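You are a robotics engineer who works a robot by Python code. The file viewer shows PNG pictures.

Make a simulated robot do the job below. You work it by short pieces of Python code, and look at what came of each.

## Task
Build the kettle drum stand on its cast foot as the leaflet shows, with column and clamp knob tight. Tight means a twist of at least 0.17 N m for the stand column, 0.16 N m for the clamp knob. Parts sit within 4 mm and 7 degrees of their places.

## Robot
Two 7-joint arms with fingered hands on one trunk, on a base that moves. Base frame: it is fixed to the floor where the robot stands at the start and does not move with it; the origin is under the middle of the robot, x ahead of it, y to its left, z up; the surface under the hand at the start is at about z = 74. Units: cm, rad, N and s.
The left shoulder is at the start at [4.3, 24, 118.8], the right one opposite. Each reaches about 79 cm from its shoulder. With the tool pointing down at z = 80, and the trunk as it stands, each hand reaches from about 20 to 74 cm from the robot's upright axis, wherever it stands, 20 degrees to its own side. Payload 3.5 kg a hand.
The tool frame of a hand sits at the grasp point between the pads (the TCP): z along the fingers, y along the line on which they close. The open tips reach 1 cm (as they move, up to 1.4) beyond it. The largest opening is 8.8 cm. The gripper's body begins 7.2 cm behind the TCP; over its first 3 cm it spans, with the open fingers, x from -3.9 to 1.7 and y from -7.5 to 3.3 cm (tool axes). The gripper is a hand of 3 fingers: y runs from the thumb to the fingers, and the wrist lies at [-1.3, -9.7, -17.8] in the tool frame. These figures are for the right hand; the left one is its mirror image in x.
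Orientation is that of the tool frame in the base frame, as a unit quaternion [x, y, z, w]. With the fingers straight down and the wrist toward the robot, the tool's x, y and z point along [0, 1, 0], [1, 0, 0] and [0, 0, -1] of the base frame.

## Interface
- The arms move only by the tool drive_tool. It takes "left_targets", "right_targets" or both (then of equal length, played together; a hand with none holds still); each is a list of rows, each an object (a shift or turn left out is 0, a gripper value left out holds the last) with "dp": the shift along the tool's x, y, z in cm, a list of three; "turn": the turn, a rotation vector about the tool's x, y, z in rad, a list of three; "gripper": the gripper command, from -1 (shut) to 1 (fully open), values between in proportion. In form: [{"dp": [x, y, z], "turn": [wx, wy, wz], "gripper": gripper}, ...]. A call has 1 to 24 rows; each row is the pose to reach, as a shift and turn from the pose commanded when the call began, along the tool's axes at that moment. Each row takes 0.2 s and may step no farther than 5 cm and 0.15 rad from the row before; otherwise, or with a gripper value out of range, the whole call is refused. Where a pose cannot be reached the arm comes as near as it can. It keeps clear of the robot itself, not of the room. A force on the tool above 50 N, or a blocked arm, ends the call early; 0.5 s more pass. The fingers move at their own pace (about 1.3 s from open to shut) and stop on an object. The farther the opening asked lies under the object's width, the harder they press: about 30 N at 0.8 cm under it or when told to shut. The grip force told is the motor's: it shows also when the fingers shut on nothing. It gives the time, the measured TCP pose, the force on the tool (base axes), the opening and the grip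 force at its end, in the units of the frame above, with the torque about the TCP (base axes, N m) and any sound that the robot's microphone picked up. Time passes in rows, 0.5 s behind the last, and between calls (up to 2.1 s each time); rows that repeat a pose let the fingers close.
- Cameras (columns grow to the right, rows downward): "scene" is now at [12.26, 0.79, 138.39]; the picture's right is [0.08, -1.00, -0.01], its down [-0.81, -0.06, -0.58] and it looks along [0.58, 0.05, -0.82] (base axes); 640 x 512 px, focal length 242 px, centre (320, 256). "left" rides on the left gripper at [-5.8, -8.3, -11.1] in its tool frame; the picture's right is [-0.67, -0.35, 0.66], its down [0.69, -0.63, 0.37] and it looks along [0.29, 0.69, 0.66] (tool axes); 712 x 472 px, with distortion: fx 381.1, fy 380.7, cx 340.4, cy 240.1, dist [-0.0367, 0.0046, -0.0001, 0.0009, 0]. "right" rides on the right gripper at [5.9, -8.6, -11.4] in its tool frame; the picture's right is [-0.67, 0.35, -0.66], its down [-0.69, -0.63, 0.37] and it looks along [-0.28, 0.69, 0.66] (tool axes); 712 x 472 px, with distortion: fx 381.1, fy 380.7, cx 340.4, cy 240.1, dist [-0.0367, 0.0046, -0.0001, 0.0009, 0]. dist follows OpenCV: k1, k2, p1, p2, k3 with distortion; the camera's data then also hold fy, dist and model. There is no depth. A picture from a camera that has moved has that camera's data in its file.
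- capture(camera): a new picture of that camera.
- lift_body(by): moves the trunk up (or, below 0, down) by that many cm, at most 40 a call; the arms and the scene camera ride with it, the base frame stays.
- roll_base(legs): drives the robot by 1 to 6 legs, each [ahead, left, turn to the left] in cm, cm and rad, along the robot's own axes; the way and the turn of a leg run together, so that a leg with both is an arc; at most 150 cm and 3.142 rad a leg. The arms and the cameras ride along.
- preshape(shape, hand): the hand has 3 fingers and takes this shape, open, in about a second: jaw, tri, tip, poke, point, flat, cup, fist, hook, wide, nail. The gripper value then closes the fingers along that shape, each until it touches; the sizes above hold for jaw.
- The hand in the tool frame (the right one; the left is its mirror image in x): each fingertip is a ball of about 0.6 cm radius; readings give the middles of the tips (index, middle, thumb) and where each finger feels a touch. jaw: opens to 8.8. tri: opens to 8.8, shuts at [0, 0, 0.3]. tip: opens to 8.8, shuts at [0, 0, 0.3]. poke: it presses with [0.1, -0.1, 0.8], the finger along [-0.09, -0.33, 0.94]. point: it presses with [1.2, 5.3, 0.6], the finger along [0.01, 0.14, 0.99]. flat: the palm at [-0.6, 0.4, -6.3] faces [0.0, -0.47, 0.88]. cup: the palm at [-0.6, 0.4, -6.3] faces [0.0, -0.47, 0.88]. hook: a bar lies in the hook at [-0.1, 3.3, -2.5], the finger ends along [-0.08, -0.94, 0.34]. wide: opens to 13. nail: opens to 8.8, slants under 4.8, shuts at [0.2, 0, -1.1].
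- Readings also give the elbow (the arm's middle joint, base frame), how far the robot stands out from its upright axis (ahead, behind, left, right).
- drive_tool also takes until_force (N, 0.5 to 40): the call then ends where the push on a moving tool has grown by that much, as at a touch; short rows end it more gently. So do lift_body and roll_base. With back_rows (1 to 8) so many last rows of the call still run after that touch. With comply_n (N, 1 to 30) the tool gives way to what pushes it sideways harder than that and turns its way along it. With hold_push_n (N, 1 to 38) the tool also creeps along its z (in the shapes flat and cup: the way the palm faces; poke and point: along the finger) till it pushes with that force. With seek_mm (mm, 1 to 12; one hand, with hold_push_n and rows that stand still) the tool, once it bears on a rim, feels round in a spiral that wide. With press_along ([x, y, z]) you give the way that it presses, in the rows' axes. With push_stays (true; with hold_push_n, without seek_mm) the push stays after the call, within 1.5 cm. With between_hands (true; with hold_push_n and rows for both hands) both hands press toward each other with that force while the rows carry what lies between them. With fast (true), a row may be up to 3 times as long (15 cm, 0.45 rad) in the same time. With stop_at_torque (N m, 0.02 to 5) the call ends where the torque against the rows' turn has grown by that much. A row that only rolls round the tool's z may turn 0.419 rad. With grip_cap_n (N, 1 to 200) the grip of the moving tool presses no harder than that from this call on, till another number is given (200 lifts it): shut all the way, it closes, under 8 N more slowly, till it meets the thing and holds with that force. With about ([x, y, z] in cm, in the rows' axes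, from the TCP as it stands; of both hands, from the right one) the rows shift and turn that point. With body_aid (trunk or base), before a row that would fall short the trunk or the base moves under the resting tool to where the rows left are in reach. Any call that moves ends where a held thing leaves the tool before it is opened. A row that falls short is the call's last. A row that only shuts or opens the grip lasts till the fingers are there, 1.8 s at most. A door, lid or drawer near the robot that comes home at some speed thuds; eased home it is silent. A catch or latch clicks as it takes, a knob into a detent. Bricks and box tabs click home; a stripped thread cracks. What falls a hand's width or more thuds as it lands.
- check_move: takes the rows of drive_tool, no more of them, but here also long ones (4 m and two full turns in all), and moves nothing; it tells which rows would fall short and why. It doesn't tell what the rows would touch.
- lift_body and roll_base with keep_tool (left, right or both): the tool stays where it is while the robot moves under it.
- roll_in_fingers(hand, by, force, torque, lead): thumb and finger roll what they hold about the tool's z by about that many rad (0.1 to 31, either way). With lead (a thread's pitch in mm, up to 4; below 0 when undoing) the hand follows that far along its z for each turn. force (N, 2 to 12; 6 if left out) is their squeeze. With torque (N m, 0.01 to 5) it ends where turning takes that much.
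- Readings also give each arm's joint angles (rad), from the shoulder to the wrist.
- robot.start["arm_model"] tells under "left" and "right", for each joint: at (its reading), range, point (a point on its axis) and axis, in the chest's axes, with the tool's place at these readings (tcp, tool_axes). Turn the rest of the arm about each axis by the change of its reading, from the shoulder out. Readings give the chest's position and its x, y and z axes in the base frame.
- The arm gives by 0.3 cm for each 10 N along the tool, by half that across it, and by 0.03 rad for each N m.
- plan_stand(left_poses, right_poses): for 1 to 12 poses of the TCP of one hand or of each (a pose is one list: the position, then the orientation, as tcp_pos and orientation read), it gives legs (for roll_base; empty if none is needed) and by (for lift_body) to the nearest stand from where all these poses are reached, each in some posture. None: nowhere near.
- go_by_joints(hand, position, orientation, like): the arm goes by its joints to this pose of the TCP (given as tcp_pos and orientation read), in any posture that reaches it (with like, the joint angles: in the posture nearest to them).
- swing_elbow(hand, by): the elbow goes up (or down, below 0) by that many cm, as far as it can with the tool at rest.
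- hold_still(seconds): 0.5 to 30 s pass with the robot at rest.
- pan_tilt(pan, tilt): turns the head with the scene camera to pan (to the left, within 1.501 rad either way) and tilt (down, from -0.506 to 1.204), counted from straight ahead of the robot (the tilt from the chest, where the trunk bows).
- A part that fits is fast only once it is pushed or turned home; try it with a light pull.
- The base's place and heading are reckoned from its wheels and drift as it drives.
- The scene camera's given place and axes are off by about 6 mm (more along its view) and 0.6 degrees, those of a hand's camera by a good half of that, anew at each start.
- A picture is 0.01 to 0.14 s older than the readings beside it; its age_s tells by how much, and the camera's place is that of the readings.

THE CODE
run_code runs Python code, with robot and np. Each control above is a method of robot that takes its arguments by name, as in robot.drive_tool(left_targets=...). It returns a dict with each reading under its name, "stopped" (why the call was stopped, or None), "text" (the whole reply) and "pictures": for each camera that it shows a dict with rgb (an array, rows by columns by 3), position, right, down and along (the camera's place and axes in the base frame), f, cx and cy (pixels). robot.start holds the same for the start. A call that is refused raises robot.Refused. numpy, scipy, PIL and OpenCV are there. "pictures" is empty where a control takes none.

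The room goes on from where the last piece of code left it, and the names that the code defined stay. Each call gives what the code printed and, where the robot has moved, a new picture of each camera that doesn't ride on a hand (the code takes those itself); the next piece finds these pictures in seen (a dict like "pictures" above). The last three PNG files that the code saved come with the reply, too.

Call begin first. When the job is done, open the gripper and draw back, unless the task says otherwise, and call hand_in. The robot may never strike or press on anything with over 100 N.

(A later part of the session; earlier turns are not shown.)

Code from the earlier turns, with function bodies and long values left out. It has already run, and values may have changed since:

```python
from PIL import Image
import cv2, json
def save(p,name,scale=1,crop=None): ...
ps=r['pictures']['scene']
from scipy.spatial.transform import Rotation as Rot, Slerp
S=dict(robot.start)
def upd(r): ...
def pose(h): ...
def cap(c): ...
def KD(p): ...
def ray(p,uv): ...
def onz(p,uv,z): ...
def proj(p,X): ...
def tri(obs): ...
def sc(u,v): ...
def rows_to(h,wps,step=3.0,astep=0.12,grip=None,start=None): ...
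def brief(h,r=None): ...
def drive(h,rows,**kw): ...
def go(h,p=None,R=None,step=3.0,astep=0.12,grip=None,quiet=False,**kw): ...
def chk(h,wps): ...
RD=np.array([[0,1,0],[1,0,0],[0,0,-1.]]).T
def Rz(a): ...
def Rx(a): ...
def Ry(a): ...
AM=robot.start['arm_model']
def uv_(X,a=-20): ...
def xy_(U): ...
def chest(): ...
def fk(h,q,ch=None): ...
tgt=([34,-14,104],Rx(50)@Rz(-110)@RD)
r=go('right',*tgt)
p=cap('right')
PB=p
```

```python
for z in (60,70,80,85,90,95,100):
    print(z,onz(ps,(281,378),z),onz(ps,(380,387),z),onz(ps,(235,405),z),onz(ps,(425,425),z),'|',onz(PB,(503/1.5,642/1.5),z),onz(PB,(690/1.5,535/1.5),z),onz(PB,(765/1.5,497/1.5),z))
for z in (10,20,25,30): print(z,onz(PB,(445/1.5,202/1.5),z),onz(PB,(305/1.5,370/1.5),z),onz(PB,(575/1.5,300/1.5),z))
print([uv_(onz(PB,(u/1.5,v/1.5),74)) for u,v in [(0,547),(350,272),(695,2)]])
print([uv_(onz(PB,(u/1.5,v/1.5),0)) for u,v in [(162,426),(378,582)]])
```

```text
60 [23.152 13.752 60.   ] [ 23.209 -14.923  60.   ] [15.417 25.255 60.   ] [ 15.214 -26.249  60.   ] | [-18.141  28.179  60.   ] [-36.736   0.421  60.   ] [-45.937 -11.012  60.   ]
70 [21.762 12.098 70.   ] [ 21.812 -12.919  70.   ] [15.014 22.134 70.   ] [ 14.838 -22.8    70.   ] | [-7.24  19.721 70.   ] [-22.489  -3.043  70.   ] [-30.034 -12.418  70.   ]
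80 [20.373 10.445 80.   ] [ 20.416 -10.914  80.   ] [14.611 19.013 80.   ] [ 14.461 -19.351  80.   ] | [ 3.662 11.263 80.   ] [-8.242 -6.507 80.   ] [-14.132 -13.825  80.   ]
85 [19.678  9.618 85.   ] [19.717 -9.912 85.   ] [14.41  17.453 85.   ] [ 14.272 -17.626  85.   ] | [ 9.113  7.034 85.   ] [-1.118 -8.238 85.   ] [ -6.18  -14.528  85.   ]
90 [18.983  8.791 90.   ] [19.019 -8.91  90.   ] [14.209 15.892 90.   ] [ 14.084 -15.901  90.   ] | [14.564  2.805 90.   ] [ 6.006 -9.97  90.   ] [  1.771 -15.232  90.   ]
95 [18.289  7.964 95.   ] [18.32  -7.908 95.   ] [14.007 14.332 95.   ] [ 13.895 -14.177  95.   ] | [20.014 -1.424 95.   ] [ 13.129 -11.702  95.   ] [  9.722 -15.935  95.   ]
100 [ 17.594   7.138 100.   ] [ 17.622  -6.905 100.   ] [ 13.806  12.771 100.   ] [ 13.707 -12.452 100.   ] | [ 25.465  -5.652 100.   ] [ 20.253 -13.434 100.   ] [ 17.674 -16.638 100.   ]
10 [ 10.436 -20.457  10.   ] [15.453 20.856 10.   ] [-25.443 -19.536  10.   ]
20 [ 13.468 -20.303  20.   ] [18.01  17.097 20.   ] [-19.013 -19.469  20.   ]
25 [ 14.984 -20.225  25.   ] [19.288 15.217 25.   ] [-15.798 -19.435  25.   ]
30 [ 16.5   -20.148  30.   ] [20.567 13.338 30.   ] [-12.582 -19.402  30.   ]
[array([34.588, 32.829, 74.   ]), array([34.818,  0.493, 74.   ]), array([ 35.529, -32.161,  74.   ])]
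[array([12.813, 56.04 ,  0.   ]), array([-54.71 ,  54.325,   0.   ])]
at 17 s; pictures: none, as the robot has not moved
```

```python
from scipy.optimize import least_squares
def ik(h,p,R,q0,ch=None,elb=None,w=0.05):
    lo,hi=np.array(AM[h]['range']).T
    def f(q):
        pp,RR,pts,_=fk(h,q,ch)
        e=[pp-p,20*Rot.from_matrix(RR.T@R).as_rotvec()]
        if elb is not None: e.append(w*(pts[3]-elb))
        else: e.append(0.02*(q-q0))
        return np.concatenate(e)
    s=least_squares(f,np.clip(q0,lo+.03,hi-.03),bounds=(lo+.02,hi-.02))
    pp,RR,pts,_=fk(h,s.x,ch)
    return s.x,np.linalg.norm(pp-p)+20*np.linalg.norm(Rot.from_matrix(RR.T@R).as_rotvec()),pts[3]
c0,C0=chest()
def chs(u,v,hd,dz=0): return (np.array([u,v,c0[2]+dz]),Rz(hd)@C0)
ql=np.array(S['left_joint angles'])
for st in [(12,-4,0),(12,-6,5)]:
    ch=chs(*st);print(st)
    for n,p,yaw in [('knob',(66.9,51,76),0),('col',(70.8,38,84),0),('hub',(68.7,26.8,77),0),('arm1',(45.6,47,77),0),('foot',(49.3,19.6,90),0),('foothi',(49.3,19.6,100),0),('foot-60',(49.3,19.6,90),-60),('foot-120',(49.3,19.6,90),-120),('foot+50',(49.3,19.6,90),50)]:
        q,e,el=ik('left',np.array(p),Rz(yaw)@RD,ql,ch);print('  ',n,q,round(e,2),el)
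    qr=np.array(robot.start['right_joint angles'])
    for n,p,yaw in [('rfoot',(49.3,13,76),60),('rfoot',(49.3,19.6,90),60),('rfoot',(49.3,19.6,90),0)]:
        q,e,el=ik('right',np.array(p),Rz(yaw)@RD,qr,ch);print('  ',n,q,round(e,2),el)
print(uv_(onz(PB,(775/1.5,60/1.5),0)),uv_(onz(PB,(865/1.5,270/1.5),0)))
```

```text
(12, -4, 0)
   knob [ 0.624  0.694  0.225  0.634  1.159 -1.002 -0.418] 0.0 [ 33.628  37.601 101.15 ]
   col [ 0.572  0.594  0.087  1.225  0.962 -1.338  0.273] 0.0 [32.881 35.126 98.399]
   hub [ 0.472  0.448 -0.132  1.349  0.709 -1.212  0.518] 0.0 [30.46  31.281 94.528]
   arm1 [-0.125  0.404  0.595  1.734  1.189 -1.414 -0.132] 0.0 [11.538 33.321 91.943]
   foot [ 0.095  0.419 -0.124  2.419  0.952 -2.101  1.13 ] 0.0 [18.937 31.773 91.076]
   foothi [ 0.424  0.574 -0.046  2.493  1.818 -2.842  1.894] 1.12 [28.942 35.055 95.81 ]
   foot-60 [ 0.196  0.379  0.164  2.166  1.778 -2.25   0.158] 0.0 [22.13  31.212 91.349]
   foot-120 [ 0.466  0.618 -0.11   1.805  2.589 -2.694 -0.23 ] 0.0 [30.016 35.811 96.94 ]
   foot+50 [ 0.179 -0.022 -0.204  2.306  0.445 -2.629  1.831] 0.0 [21.083 18.451 88.97 ]
   rfoot [ 1.365  0.081 -1.797  1.338 -2.675  0.702 -2.259] 0.0 [ 44.817 -20.684 108.501]
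   rfoot [ 1.693  0.034 -1.638  1.389 -2.35   0.867 -2.399] 0.0 [ 45.811 -16.284 117.966]
   rfoot [ 1.845 -0.259 -1.694  1.156 -2.509  1.575 -1.648] 0.0 [ 40.952  -7.983 119.242]
(12, -6, 5)
   knob [ 1.003  0.59   1.52   0.197 -0.033 -0.901 -0.898] 0.98 [ 36.499  35.265 106.368]
   col [ 0.708  0.556  0.025  1.052  0.963 -1.273  0.166] 0.0 [ 33.086  33.154 100.12 ]
   hub [ 0.575  0.41  -0.171  1.218  0.727 -1.162  0.422] 0.0 [30.316 29.293 95.567]
   arm1 [-0.014  0.46   0.516  1.628  1.195 -1.408 -0.162] 0.0 [11.843 32.771 92.317]
   foot [ 0.164  0.416 -0.141  2.346  0.978 -2.061  1.053] 0.0 [18.012 30.173 91.279]
   foothi [ 0.469  0.716 -0.149  2.453  1.589 -2.448  1.646] 0.0 [26.072 37.468 98.637]
   foot-60 [ 0.281  0.36   0.131  2.073  1.801 -2.287  0.116] 0.0 [21.759 29.312 91.697]
   foot-120 [ 0.561  0.595 -0.177  1.7    2.617 -2.738 -0.265] 0.0 [29.188 34.235 97.82 ]
   foot+50 [ 0.235  0.013 -0.222  2.249  0.493 -2.594  1.806] 0.0 [20.744 18.157 89.272]
   rfoot [ 1.356  0.113 -1.787  1.349 -2.723  0.746 -2.197] 0.0 [ 46.44  -20.712 108.446]
   rfoot [ 1.686  0.067 -1.642  1.389 -2.379  0.894 -2.345] 0.0 [ 47.202 -16.201 118.055]
   rfoot [ 1.835 -0.237 -1.704  1.123 -2.495  1.596 -1.637] 0.0 [ 41.694  -7.969 119.164]
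[ -5.105 -98.204   0.   ] [ -76.293 -108.798    0.   ]
at 17 s; pictures: none, as the robot has not moved
```

```python
r=go('right',[45,-12,108],Rz(-20)@RD)
r=go('left',[44,30,101],RD)
print(S['left_elbow'],S['right_elbow'])
r=upd(robot.roll_base(legs=[[0,0,-0.345]],until_force=8));print(r['stopped'],S['robot x, y, heading'])
```

```text
right p [ 44.88 -11.91 107.96] F [0.2, -1.0, -0.2] T [-0.05, -0.03, 0.02] open 8.77 gf 0.1 stop None
   err [-0.12  0.09 -0.04] 0.003
left p [ 43.96  30.04 101.13] F [-0.2, -0.4, -0.2] T [-0.01, 0.0, -0.01] open 8.76 gf 0.0 stop None
   err [-0.04  0.04  0.13] 0.006
[17.27, 41.81, 98.34] [30.09, -37.23, 133.1]
None [-0.57, -0.17, -0.348]
at 26 s; pictures: scene
```

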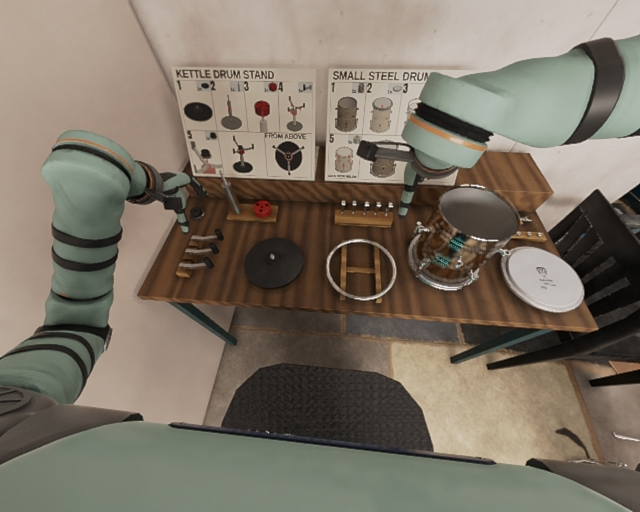

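```python
p=seen['scene']
print([uv_(onz(p,q,74)) for q in [(139,295),(360,311),(597,327),(274,264)]])
print(uv_(S['right_tcp_pos']),uv_(S['left_tcp_pos']))
r=upd(robot.roll_base(legs=[[11.8,-3.5,0]],until_force=8));print(r['stopped'],S['robot x, y, heading'],uv_(list(S['robot x, y, heading'])))
r=upd(robot.pan_tilt(pan=0.35,tilt=0.95));print(r['text'])
```

```text
[array([34.811, 56.236, 74.   ]), array([36.363, -7.007, 74.   ]), array([ 38.196, -68.82 ,  74.   ]), array([48.863, 19.641, 74.   ])]
[ 44.969 -11.833 107.96 ] [ 43.956  30.131 101.11 ]
None [9.98, -7.4, -0.349] [11.909 -3.54  -0.349]
t: 29.9
left_tcp_pos: [61.36, 6.19, 101.15]
left_orientation: [0.817, 0.576, 0.003, 0.001]
left_contact_force: [0.0, 0.0, -0.7]
left_torque: [0.01, -0.02, 0.0]
left_opening: 8.76
left_gripper_force: 0.0
left_shape: jaw
left_fingertips: [[-0.46, 4.81, 0.2], [0.99, 5.05, 0.32], [-0.03, -5.02, 0.16]]
left_joint angles: [0.445, 0.681, 0.101, 2.267, 1.557, -2.405, 1.372]
left_elbow: [40.04, 26.26, 98.36]
right_tcp_pos: [47.87, -33.56, 108.01]
right_orientation: [0.906, 0.424, 0.0, 0.001]
right_contact_force: [-0.5, 0.3, 0.0]
right_torque: [-0.01, 0.0, 0.0]
right_opening: 8.77
right_gripper_force: 0.0
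right_shape: jaw
right_fingertips: [[0.49, 4.9, 0.16], [-0.9, 5.01, 0.26], [0.0, -4.96, 0.06]]
right_joint angles: [1.962, 1.016, -1.595, 2.178, -2.454, 1.812, -1.758]
right_elbow: [25.3, -52.6, 133.15]
trunk travel left (down, up): [-26.7, 18.7]
robot x, y, heading: [9.97, -7.39, -0.349]
stands out: [50.8, 26.3, 49.4, 44.0]
chest position: [9.75, -7.11, 119.19]
chest axes: [[0.9365, -0.337, -0.0967], [0.3385, 0.941, -0.0005], [0.0911, -0.0322, 0.9953]]
head pan, tilt: [0.353, 0.948]
at 30 s; pictures: scene
```

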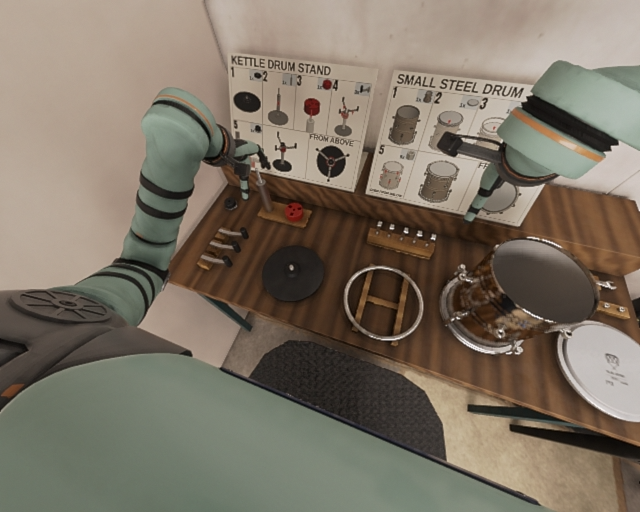

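```python
B=Rz(20)   # base -> bench
def pose(h):
    return B@np.array(S[h+'_tcp_pos'],float), B@Rot.from_quat(S[h+'_orientation']).as_matrix()
def tob(p):
    p=dict(p)
    for k in('position','right','down','along'): p[k]=B@np.array(p[k],float)
    return p
def cap(c):
    p=tob(robot.capture(camera=c)['pictures'][c]); p['cam']=c
    if c!='scene': p['tool']=pose(c)
    return p
def chest(): return B@np.array(S['chest position'],float),B@np.array(S['chest axes'],float).T
def F(h): return B@np.array(S[h+'_contact_force'],float)
def T(h): return B@np.array(S[h+'_torque'],float)
def yaw(R): return np.degrees(np.arctan2(R[1,1],R[0,1]))
def brief(h,r=None):
    p,R=pose(h)
    print(h,'p',p,'yaw %.1f'%yaw(R),'z',R[:,2],'F',F(h).round(1),'T',T(h),'open',S[h+'_opening'],'gf',S[h+'_gripper_force'],'elb',(B@np.array(S[h+'_elbow'])).round(0),'stop',S.get('stopped'))
def extra(r):
    skip=('t:','left_tcp','right_tcp','left_or','right_or','left_contact','right_contact','left_torque','right_torque','left_open','right_open','left_grip','right_grip','left_shape','right_shape','left_fingertips','right_fingertips','left_elbow','right_elbow','trunk','robot x','stands','chest','head','left_joint','right_joint')
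    for l in r['text'].split('\n'):
        if not l.startswith(skip): print('   |',l)
def hold(s=0.5): return upd(robot.hold_still(seconds=s))
CL=[];CR=[]
def shot(h,name=None,scale=1.5):
    hold(0.5);p=cap(h);(CL if h=='left' else CR).append(p)
    if name: save(p,name,scale)
    return p
brief('left');brief('right')
go('left',[52,30,98],RD);shot('left','a.png')
go('left',[60,36,97],Rz(-25)@RD);shot('left','b.png')
go('left',[45,27,92],Rz(-45)@RD);shot('left','c.png')
```

```text
left p [ 55.542  26.803 101.15 ] yaw 0.4 z [ 0.005  0.004 -1.   ] F [ 0.   0.  -0.7] T [ 0.016 -0.015  0.   ] open 8.76 gf 0.0 elb [29. 38. 98.] stop None
right p [ 56.461 -15.164 108.01 ] yaw -19.8 z [ 0.001 -0.001 -1.   ] F [-0.6  0.1  0. ] T [-0.009 -0.003  0.   ] open 8.77 gf 0.0 elb [ 42. -41. 133.] stop None
left p [51.861 30.018 98.04 ] yaw -0.2 z [-0.002 -0.003 -1.   ] F [ 0.9 -0.4 -0.2] T [-0.016  0.015  0.02 ] open 8.76 gf 0.0 elb [23. 38. 95.] stop None
   err [-0.139  0.018  0.04 ] 0.005
left p [60.128 35.9   96.81 ] yaw -24.8 z [ 0.001 -0.007 -1.   ] F [ 0.3 -0.6  0.5] T [ 0.028  0.01  -0.02 ] open 8.76 gf 0.0 elb [29. 37. 97.] stop None
   err [ 0.128 -0.1   -0.19 ] 0.008
left p [44.886 27.107 92.05 ] yaw -44.9 z [-0.008  0.005 -1.   ] F [-0.6  0.3  0. ] T [0.021 0.029 0.02 ] open 8.76 gf 0.1 elb [16. 36. 93.] stop None
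   err [-0.114  0.107  0.05 ] 0.009
at 35 s; pictures: scene, a.png, b.png, c.png
```

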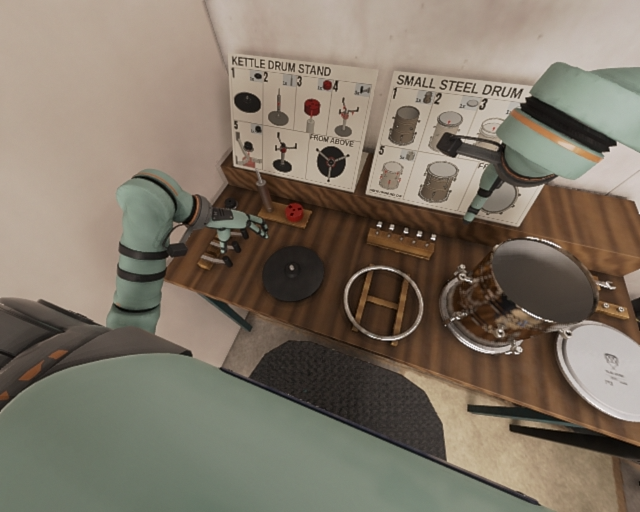

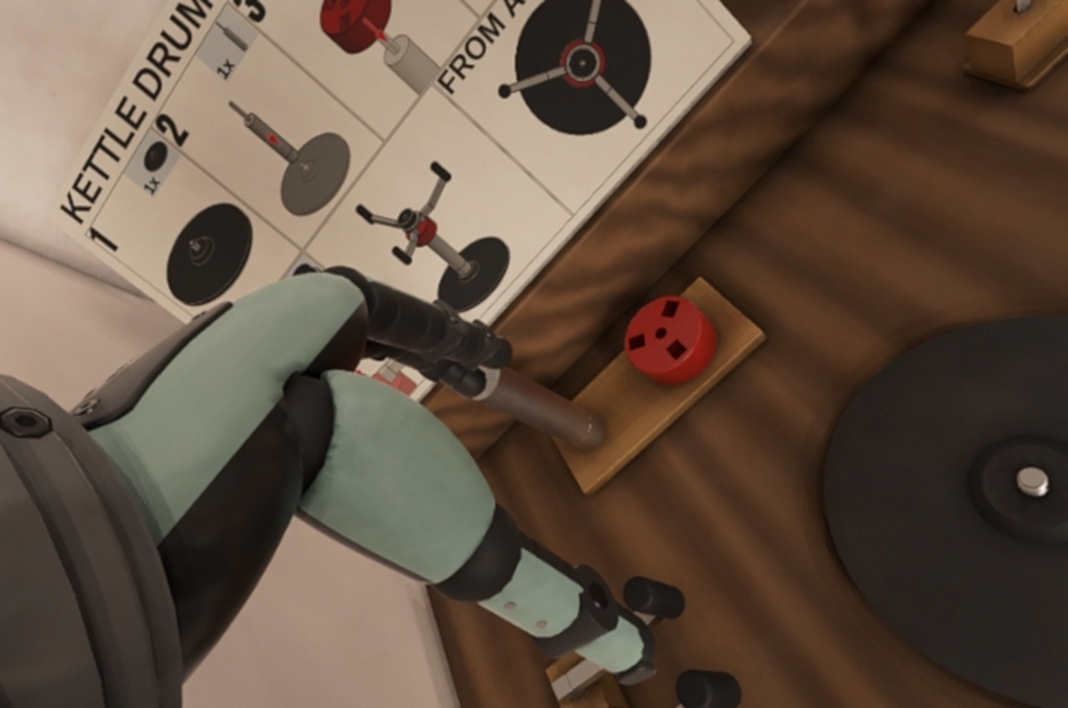

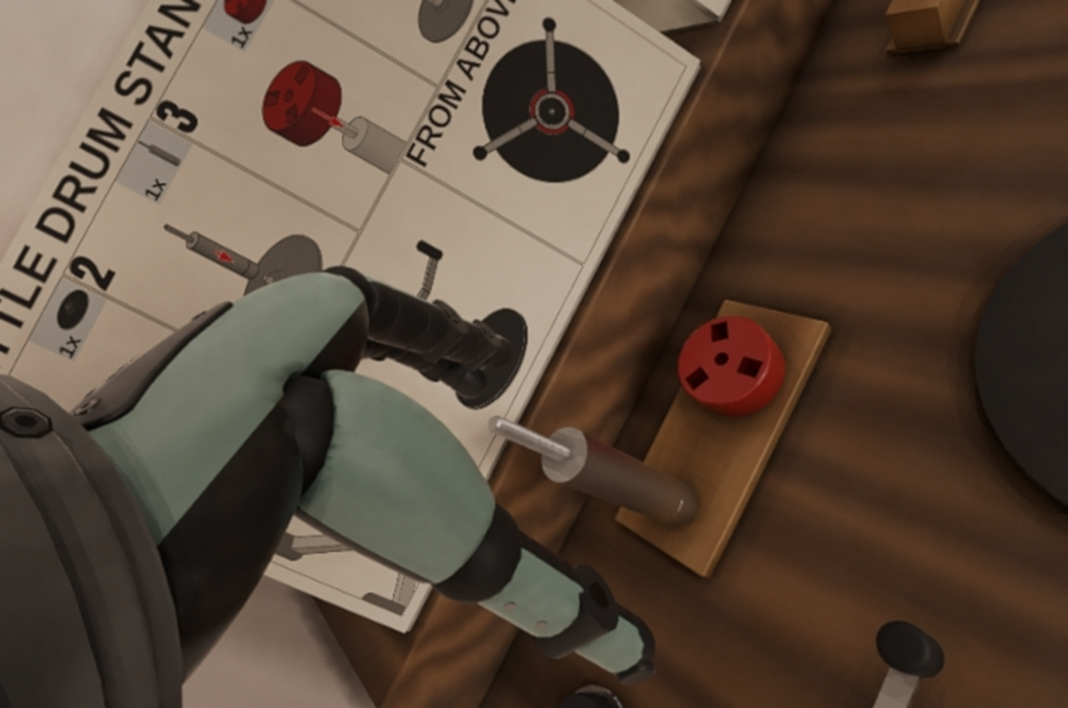

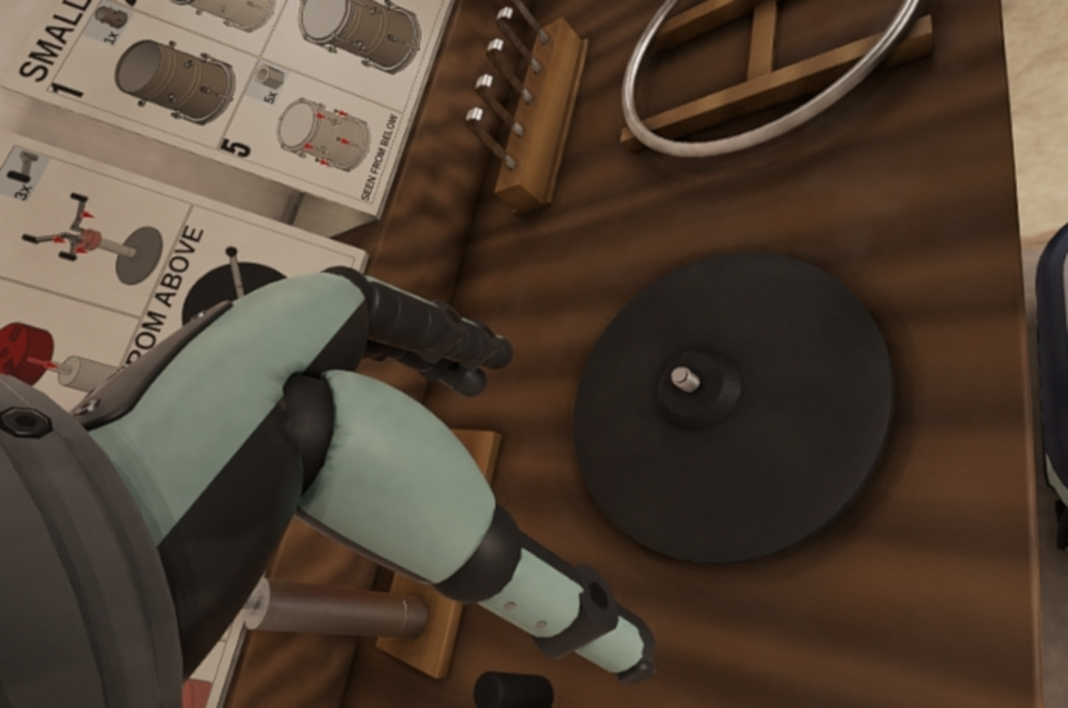

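```python
views=[([50,24,90],Rz(-20)@RD),([52,22,90],Rz(10)@RD),([58,26,90],Rz(30)@RD),([58,30,96],Rz(15)@Ry(-15)@RD),([56,32,92],Rz(0)@Ry(-20)@RD),([56,34,90],Rz(-20)@Rx(15)@RD),([56,38,94],Rz(-50)@RD),([56,34,96],Rz(-70)@Ry(-10)@RD),([55,30,93],Rz(-30)@Rx(-15)@RD),([57,42,98],Rz(-15)@Ry(10)@RD)]
for p,R in views:
    go('left',p,R,quiet=True);shot('left');print(pose('left')[0],(B@np.array(S['left_elbow'])).round(0),S['left_joint angles'],S['stopped'])
def sheet(ps_,name,cols=3,scale=0.75):
    ims=[cv2.resize(p['rgb'],None,fx=scale,fy=scale,interpolation=cv2.INTER_AREA) for p in ps_]
    while len(ims)%cols: ims.append(np.zeros_like(ims[0]))
    Image.fromarray(np.vstack([np.hstack(ims[i:i+cols]) for i in range(0,len(ims),cols)])).save(name)
sheet(CL[3:],'a.png')
```

```text
[49.991 24.016 90.08 ] [19. 29. 90.] [0.103, 0.262, 0.211, 2.316, 1.258, -2.115, 0.513] None
[51.939 22.054 89.86 ] [20. 27. 89.] [0.157, 0.225, -0.031, 2.327, 0.801, -2.178, 1.096] None
[57.982 25.861 89.95 ] [26. 27. 91.] [0.337, 0.237, 0.009, 2.087, 0.663, -2.218, 1.353] None
[58.093 29.998 95.96 ] [23. 35. 93.] [0.225, 0.508, 0.08, 2.264, 0.768, -1.859, 1.072] None
[56.    32.067 92.02 ] [15. 39. 95.] [-0.033, 0.644, 0.14, 2.22, 0.813, -1.272, 0.665] None
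[56.096 34.113 90.03 ] [ 20.  44. 100.] [0.126, 0.923, -0.021, 2.08, 1.127, -1.484, 0.461] None
[55.843 37.906 94.01 ] [ 22.  48. 106.] [0.246, 1.117, 0.063, 1.679, 2.032, -1.583, -0.264] None
[56.185 33.954 96.12 ] [ 25.  46. 106.] [0.346, 1.066, 0.038, 1.59, 2.339, -1.747, -0.527] None
[54.841 30.017 92.92 ] [ 22.  47. 106.] [0.218, 1.107, -0.056, 1.873, 1.859, -1.368, 0.278] None
[57.093 41.84  97.88 ] [ 23.  50. 113.] [0.321, 1.347, -0.072, 1.733, 1.817, -1.508, 0.445] None
at 55 s; pictures: scene, a.png
```

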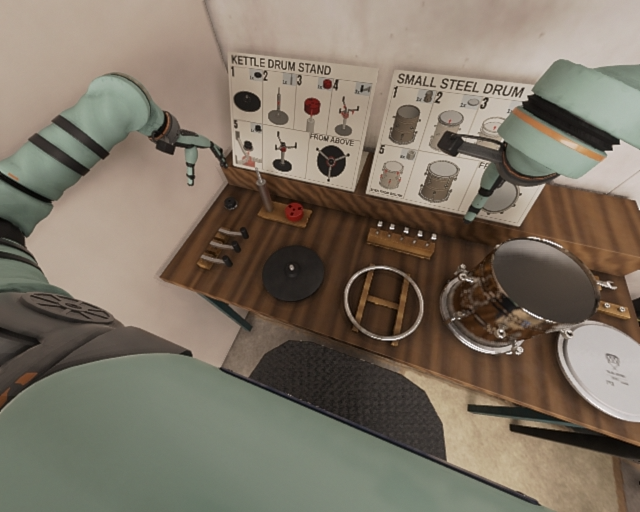

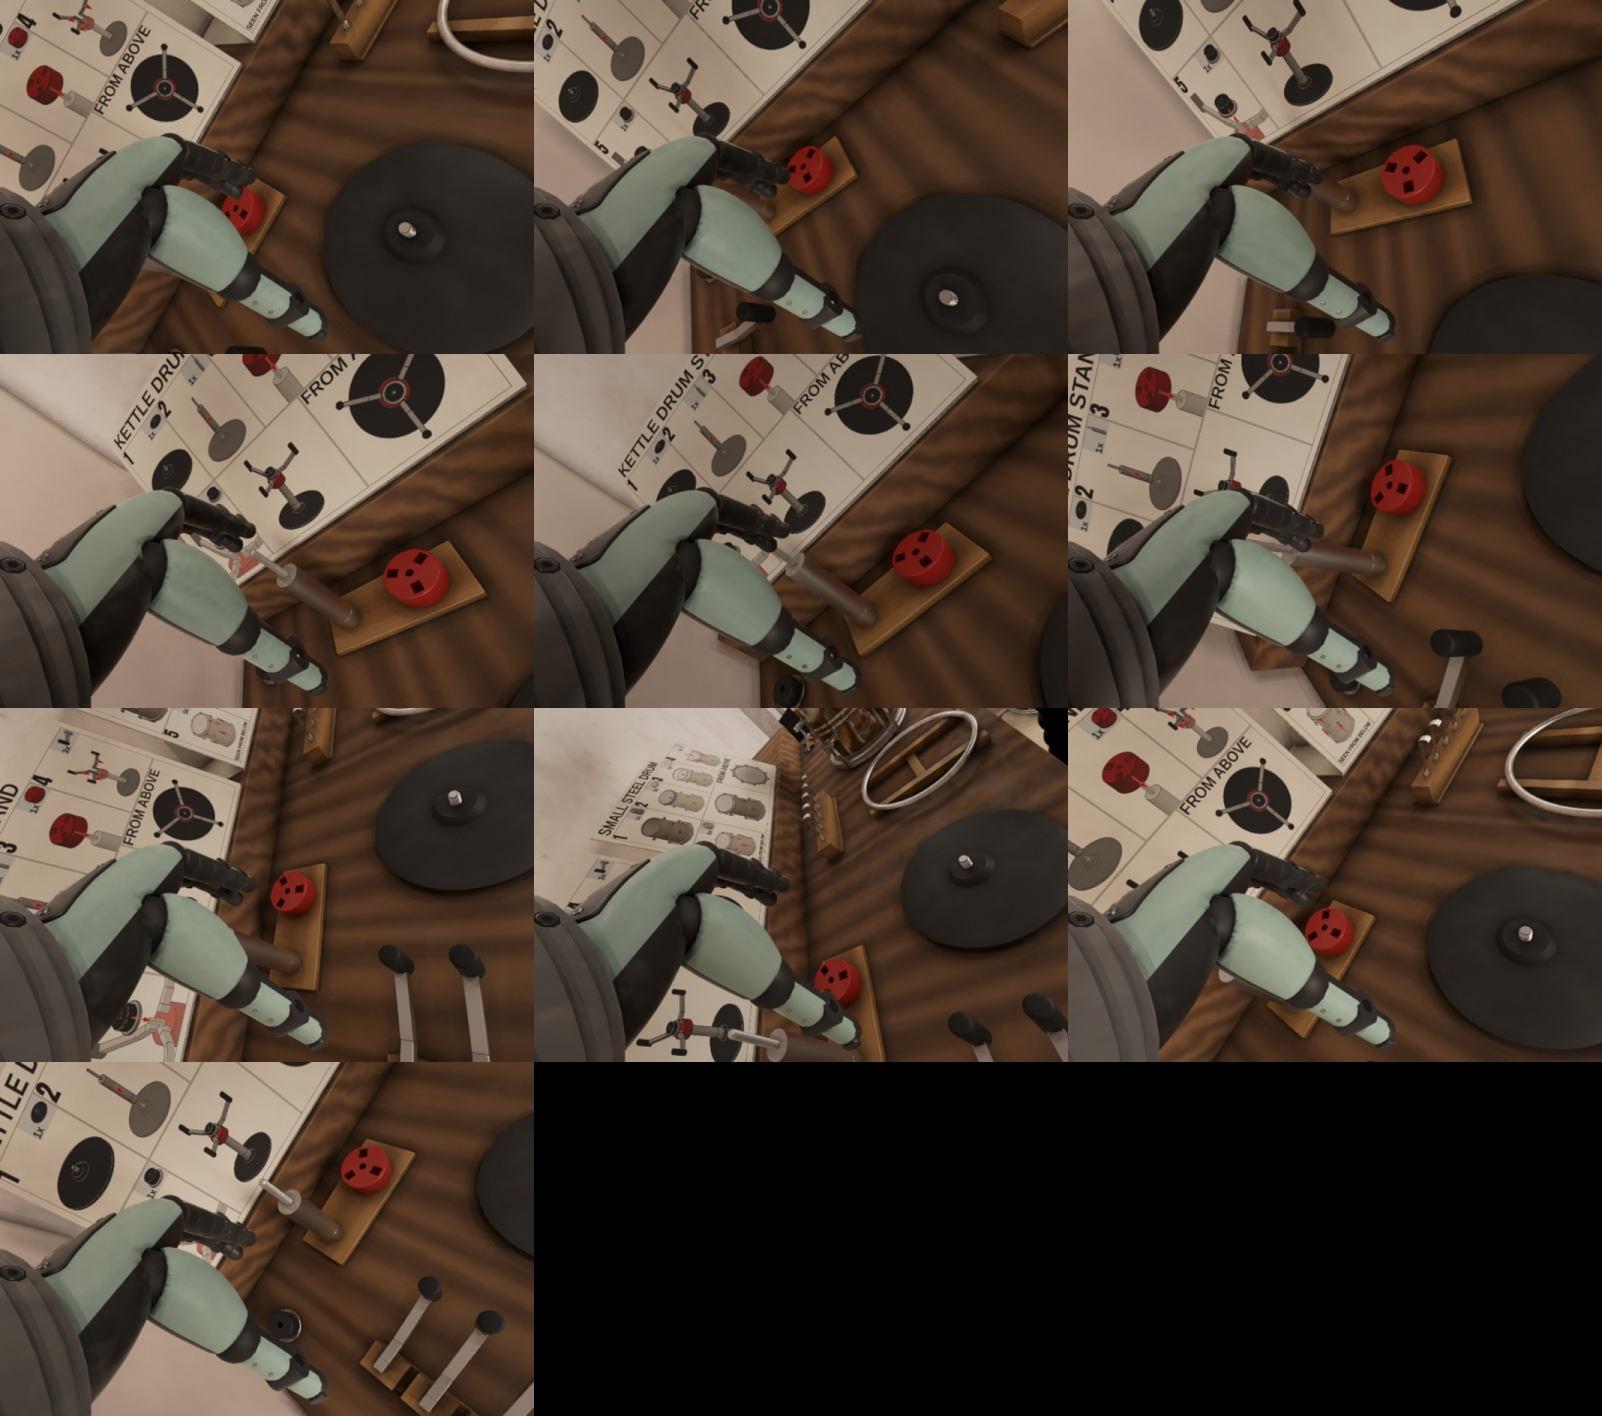

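```python
def elb(h): return B@np.array(S[h+'_elbow'])
r=upd(robot.swing_elbow(hand='left',by=-16));brief('left');extra(r)
def guard(lim=43,by=-6):
    for i in range(3):
        if elb('left')[1]>lim:
            upd(robot.swing_elbow(hand='left',by=by));print('  elbow lowered to',elb('left').round(0))
        else: break
# hand mask from the views
st=np.stack([p['rgb'].astype(np.float32) for p in CL]);
maskL=np.ones((472,712),np.uint8)*255
cv2.fillPoly(maskL,[np.array([(0,240),(50,262),(140,190),(215,170),(260,185),(350,225),(335,270),(300,275),(340,330),(410,370),(445,440),(425,465),(280,400),(200,350),(130,472),(0,472)])],0)
sift=cv2.SIFT_create(contrastThreshold=0.015)
def feats(p,mask):
    g=cv2.cvtColor(p['rgb'],cv2.COLOR_RGB2GRAY);g=cv2.resize(g,None,fx=2,fy=2,interpolation=cv2.INTER_CUBIC)
    k,d=sift.detectAndCompute(g,cv2.resize(mask,None,fx=2,fy=2,interpolation=cv2.INTER_NEAREST))
    return (np.array([x.pt for x in k])-0.25+0.5)/2-0.5,d
def camR(p): return np.stack([p['right'],p['down'],p['along']],1)
def norm_(p,uv):
    K,D=KD(p);n=cv2.undistortPoints(np.array(uv,float).reshape(-1,1,2),K,D)[:,0];return np.c_[n,np.ones(len(n))]
def matches(C,mask):
    Fs=[feats(p,mask) for p in C];bf=cv2.BFMatcher();M=[]
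    for i in range(len(C)):
        for j in range(i+1,len(C)):
            mm=[a for a,b in bf.knnMatch(Fs[i][1],Fs[j][1],k=2) if a.distance<0.7*b.distance]
            if len(mm)<5: continue
            M.append((i,j,norm_(C[i],Fs[i][0][[m.queryIdx for m in mm]]),norm_(C[j],Fs[j][0][[m.trainIdx for m in mm]])))
    return M
def epi(C,M,x,dv=None):
    dR=Rot.from_rotvec(x[:3]).as_matrix();out=[]
    Rs=[camR(p)@dR for p in C];os_=[p['position']+camR(p)@x[3:6] for p in C]
    if dv is not None:
        Rs=[Rot.from_rotvec(dv[i,:3]).as_matrix()@R for i,R in enumerate(Rs)];os_=[o+dv[i,3:] for i,o in enumerate(os_)]
    for i,j,a,b in M:
        t=os_[j]-os_[i];E=Rs[i].T@np.array([[0,-t[2],t[1]],[t[2],0,-t[0]],[-t[1],t[0],0]])@Rs[j]
        Eb=b@E.T;Ea=a@E
        out.append(381*np.sum(a*Eb,1)/np.sqrt(Eb[:,0]**2+Eb[:,1]**2+Ea[:,0]**2+Ea[:,1]**2))
    return out
def calib(C,mask):
    M=matches(C,mask);x=np.zeros(6)
    for th in(8,3,1.5):
        e=epi(C,M,x);M2=[(i,j,a[abs(r)<th],b[abs(r)<th]) for (i,j,a,b),r in zip(M,e) if (abs(r)<th).sum()>3]
        s=least_squares(lambda x:np.concatenate(epi(C,M2,x)+[x[:3]/0.01,x[3:]/0.4]),x,loss='soft_l1',f_scale=0.5,x_scale=[.01]*3+[.4]*3);x=s.x
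        print(th,len(s.fun),np.median(abs(s.fun)).round(3),np.degrees(x[:3]),x[3:],'was',np.median(abs(np.concatenate(epi(C,M2,np.zeros(6))))).round(3))
    return x,M2
xL,ML=calib(CL,maskL)
```

```text
left p [57.118 41.86  97.9  ] yaw -15.0 z [-0.164  0.042 -0.986] F [ 0.4 -0.1  0.2] T [ 0.001 -0.032 -0.01 ] open 8.78 gf 0.1 elb [32. 36. 97.] stop None
8 7871 0.605 [ 0.067 -0.328 -0.252] [-0.139 -0.26  -0.997] was 1.113
3 7512 0.575 [ 0.108 -0.314 -0.241] [-0.155 -0.237 -1.026] was 1.065
1.5 6932 0.524 [ 0.116 -0.305 -0.245] [-0.155 -0.216 -1.021] was 1.015
at 57 s; pictures: scene
```

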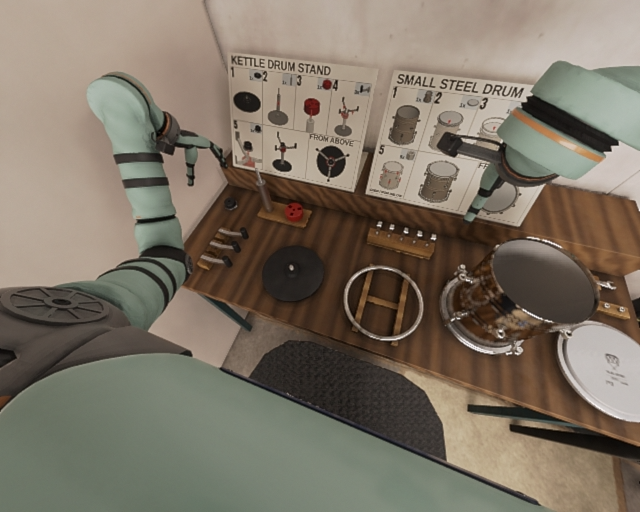

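```python
def calib2(C,M,x0,sr=0.002,st=0.05):
    n=len(C)
    def f(z):
        dv=z[6:].reshape(n,6)
        return np.concatenate([0.3*np.concatenate(epi(C,M,z[:6],dv))/0.3,z[:3]/0.008,z[3:6]/0.6,(dv[:,:3]/sr).ravel()*1.0,(dv[:,3:]/st).ravel()*1.0])
    s=least_squares(f,np.r_[x0,np.zeros(6*n)],loss='soft_l1',f_scale=1.0,x_scale=np.r_[[.01]*3,[.4]*3,([.002]*3+[.05]*3)*n],max_nfev=30)
    z=s.x;dv=z[6:].reshape(n,6)
    print('med',np.median(abs(np.concatenate(epi(C,M,z[:6],dv)))),np.degrees(z[:3]),z[3:6]);print(np.c_[np.degrees(dv[:,:3]),dv[:,3:]])
    return z[:6],dv
xL2,dvL=calib2(CL,ML,xL)
def fix(p,x,dv=None):
    q=dict(p);R=camR(p);o=p['position']+R@x[3:6];R=R@Rot.from_rotvec(x[:3]).as_matrix()
    if dv is not None: R=Rot.from_rotvec(dv[:3]).as_matrix()@R;o=o+dv[3:]
    q['position']=o;q['right'],q['down'],q['along']=R.T;return q
p=CL[-1];tp,tR=p['tool'];tips=np.array(S['left_fingertips'])@tR.T+tp
im=cv2.resize(p['rgb'],None,fx=4,fy=4,interpolation=cv2.INTER_CUBIC)
for pp,col in((p,(255,0,0)),(fix(p,xL2),(0,255,0))):
    for X,uv in zip(tips,proj(pp,tips)):
        d=np.linalg.norm(X-pp['position']);cv2.circle(im,tuple(int(a) for a in (uv+0.5)*4-0.5),int(4*381*0.6/d),col,1)
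Image.fromarray(im[800:1888,1000:1900]).save('a.png')
```

```text
med 0.13956592529173872 [ 0.071 -0.18  -0.179] [-0.193 -0.295 -1.067]
[[ 0.028 -0.07  -0.171  0.065  0.031  0.001]
 [ 0.011 -0.004  0.009 -0.066 -0.015  0.062]
 [ 0.001  0.015  0.131 -0.03  -0.005  0.048]
 [-0.118 -0.068 -0.132  0.016  0.011  0.022]
 [ 0.033  0.084 -0.024  0.048  0.013 -0.022]
 [ 0.015  0.004  0.012 -0.048 -0.059  0.005]
 [ 0.004  0.025  0.031 -0.01  -0.01   0.006]
 [-0.13  -0.01   0.007 -0.009 -0.011 -0.064]
 [ 0.003  0.005  0.032  0.056  0.011 -0.003]
 [ 0.014 -0.098 -0.088 -0.009 -0.021  0.003]
 [ 0.072  0.12   0.044 -0.004  0.011  0.02 ]
 [ 0.006 -0.015  0.024 -0.006 -0.006 -0.038]
 [ 0.001  0.001  0.014  0.011  0.042 -0.048]]
at 57 s; pictures: a.png
```

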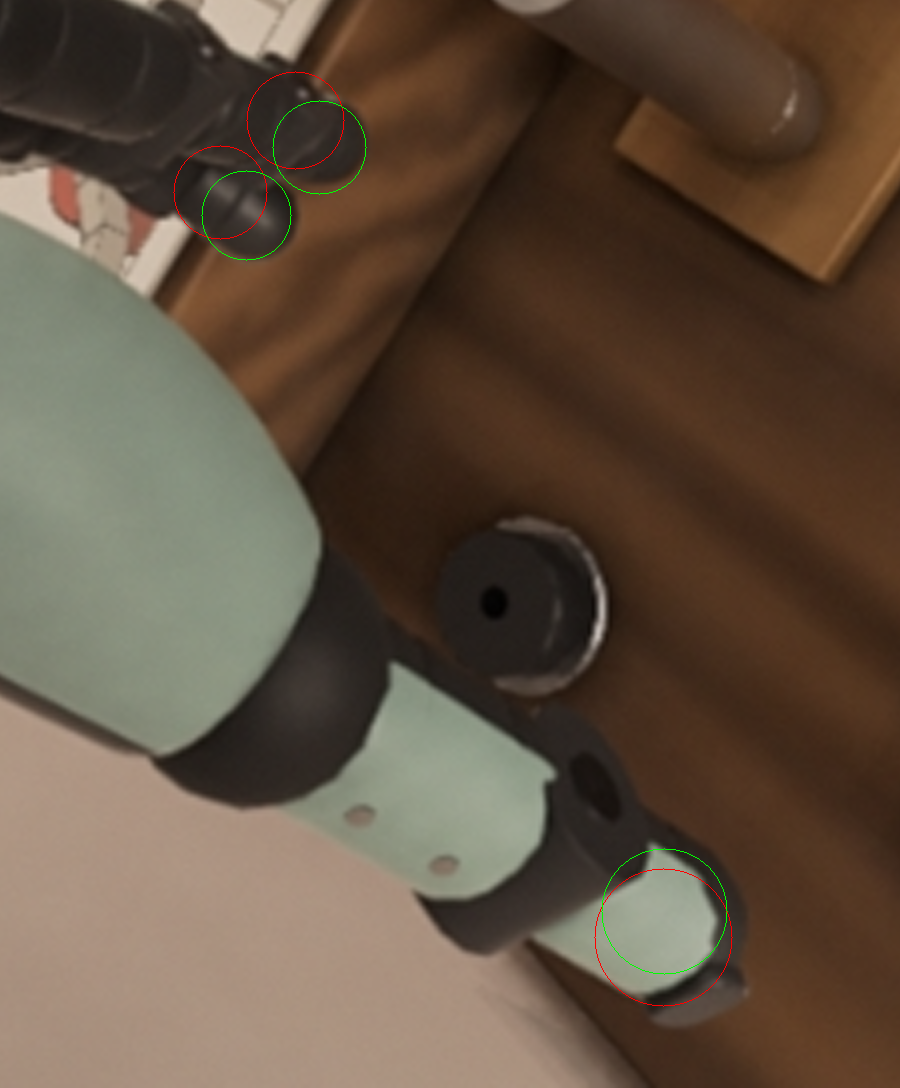

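```python
V=[fix(p,xL2,dvL[i]) for i,p in enumerate(CL)]
def s15(u,v): return ((u+.5)/1.5-.5,(v+.5)/1.5-.5)
def sh(u,v): 
    i=3+int(v//354)*3+int(u//534); return V[i],((u%534+.5)/.75-.5,(v%354+.5)/.75-.5)
print('stud',tri([(V[0],s15(1031,480)),(V[2],s15(681,376)),sh(406,229),sh(947,297),sh(454,795),sh(964,859),sh(1525,931)]))
print('rodtop',tri([(V[1],s15(495,424)),sh(733,1034),sh(264,1183)]))
print('shoulder',tri([(V[1],s15(564,454)),sh(287,575),sh(772,1045),sh(289,1202)]))
print('hubtop',tri([(V[0],s15(660,333)),(V[1],s15(721,359)),sh(1405,169),sh(409,573),sh(915,555),sh(1389,484)]))
print('knob',tri([(V[12],((1000+494+.5)/4-.5,(800+603+.5)/4-.5)),sh(785,690)]))
print('traycorner',tri([(V[0],s15(765,336)),(V[1],s15(830,321))]),tri([(V[0],s15(587,491)),(V[1],s15(706,574))]))
def circ(c,r,n=48,R=np.eye(3)):
    a=np.linspace(0,2*np.pi,n);return np.array(c,float)+np.c_[r*np.cos(a),r*np.sin(a),0*a]@R.T
def crop(p,X,half=40,sc=5,curves=(),gain=1.0,label=None,gamma=None):
    uv=proj(p,X)[0] if len(X)==3 else np.array(X,float)
    x0,y0=int(round(uv[0]))-half,int(round(uv[1]))-half
    M=np.array([[sc,0,-x0*sc+(sc-1)/2],[0,sc,-y0*sc+(sc-1)/2]],float)
    im=cv2.warpAffine(p['rgb'],M,(2*half*sc,2*half*sc),flags=cv2.INTER_CUBIC)
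    im=im.astype(float)*gain
    if gamma: im=255*(np.clip(im,0,255)/255)**gamma
    im=np.clip(im,0,255).astype(np.uint8)
    for k,c in enumerate(curves):
        q=proj(p,c)@M[:,:2].T+M[:,2]
        if len(q)==1: cv2.circle(im,tuple(int(a) for a in q[0]),2,(0,255,255),-1)
        else: cv2.polylines(im,[(q*16).astype(np.int32)],False,(0,255,0),1,cv2.LINE_AA,4)
    cv2.putText(im,f'{label} o={x0},{y0} s{sc}',(3,14),cv2.FONT_HERSHEY_SIMPLEX,0.45,(255,255,0),1)
    return im
def tile(ims,name,cols=3):
    ims=list(ims)
    while len(ims)%cols: ims.append(np.zeros_like(ims[0]))
    Image.fromarray(np.vstack([np.hstack(ims[i:i+cols]) for i in range(0,len(ims),cols)])).save(name)
st=tri([(V[0],s15(1031,480)),(V[2],s15(681,376)),sh(406,229),sh(947,297),sh(454,795),sh(964,859),sh(1525,931)])[0]
tile([crop(V[i],st-[0,0,1],50,5,[circ(st,0.45)],gamma=0.55,label=i) for i in(2,3,4,9,10,11)],'a.png')
```

```text
stud (array([48.406, 19.117, 78.237]), [0.09, 0.08, 0.14, 0.09, 0.01, 0.06, 0.09])
rodtop (array([67.743, 36.011, 92.022]), [0.11, 0.04, 0.12])
shoulder (array([67.942, 35.996, 87.07 ]), [0.09, 0.15, 0.35, 0.13])
hubtop (array([68.203, 26.839, 77.623]), [0.03, 0.05, 0.13, 0.03, 0.31, 0.19])
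knob (array([66.597, 50.87 , 75.042]), [0.04, 0.04])
traycorner (array([64.198, 22.02 , 75.16 ]), [0.17, 0.17]) (array([64.241, 38.687, 74.879]), [0.03, 0.03])
at 57 s; pictures: a.png
```

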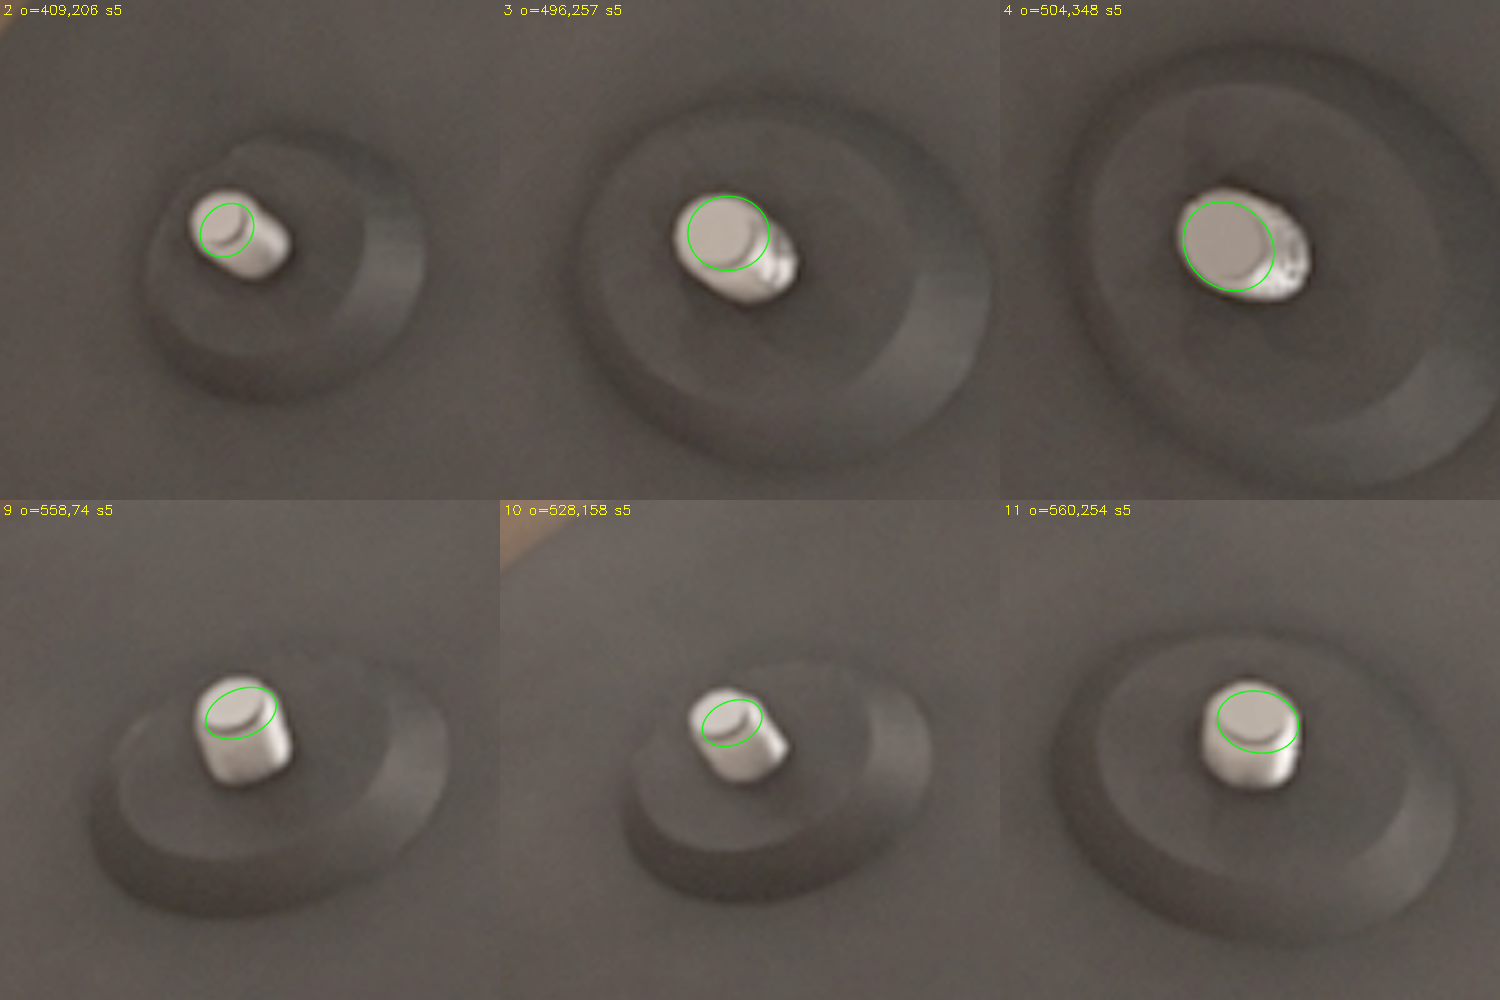

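```python
def cp(o,s,u,v,w=500): return (o[0]+((u%w)-(s-1)/2)/s,o[1]+((v%w)-(s-1)/2)/s)
st,res=tri([(V[2],cp((409,206),5,220,223)),(V[3],cp((496,257),5,719,232)),(V[4],cp((504,348),5,1224,242)),(V[9],cp((558,74),5,234,707)),(V[10],cp((528,158),5,724,716)),(V[11],cp((560,254),5,1252,717))]);print(st,res)
def cyl(c,r,z0,z1,p=None):
    cs=[circ([c[0],c[1],z0],r),circ([c[0],c[1],z1],r)]
    if p is not None:
        d=np.array(c[:2])-p['position'][:2];n=np.array([-d[1],d[0]])/np.linalg.norm(d)
        for s in(-1,1): cs.append(np.array([[*(np.array(c[:2])+s*r*n),z] for z in np.linspace(z0,z1,8)]))
    return cs
cv_=cyl(st,0.5,st[2]-1.2,st[2]-.1)+[circ(st-[0,0,1.2],1.7),circ(st-[0,0,2.4],2.1),circ([st[0],st[1],75],8.5),circ([st[0],st[1],74],8.5)]
tile([crop(V[i],st-[0,0,3],125,3,cv_,gamma=0.55,label=i) for i in(2,9,10,11)],'a.png',2)
cc=np.array([67.85,36.0])
tile([crop(V[i],[*cc,84],95,4,cyl(cc,1.1,75,87.07,V[i])+cyl(cc,0.3,87.07,92.0,V[i]),gamma=0.6,label=i) for i in(1,6,12,10)],'b.png',2)
```

```text
[48.438 19.119 78.419] [0.05, 0.05, 0.03, 0.02, 0.04, 0.05]
at 57 s; pictures: a.png, b.png
```

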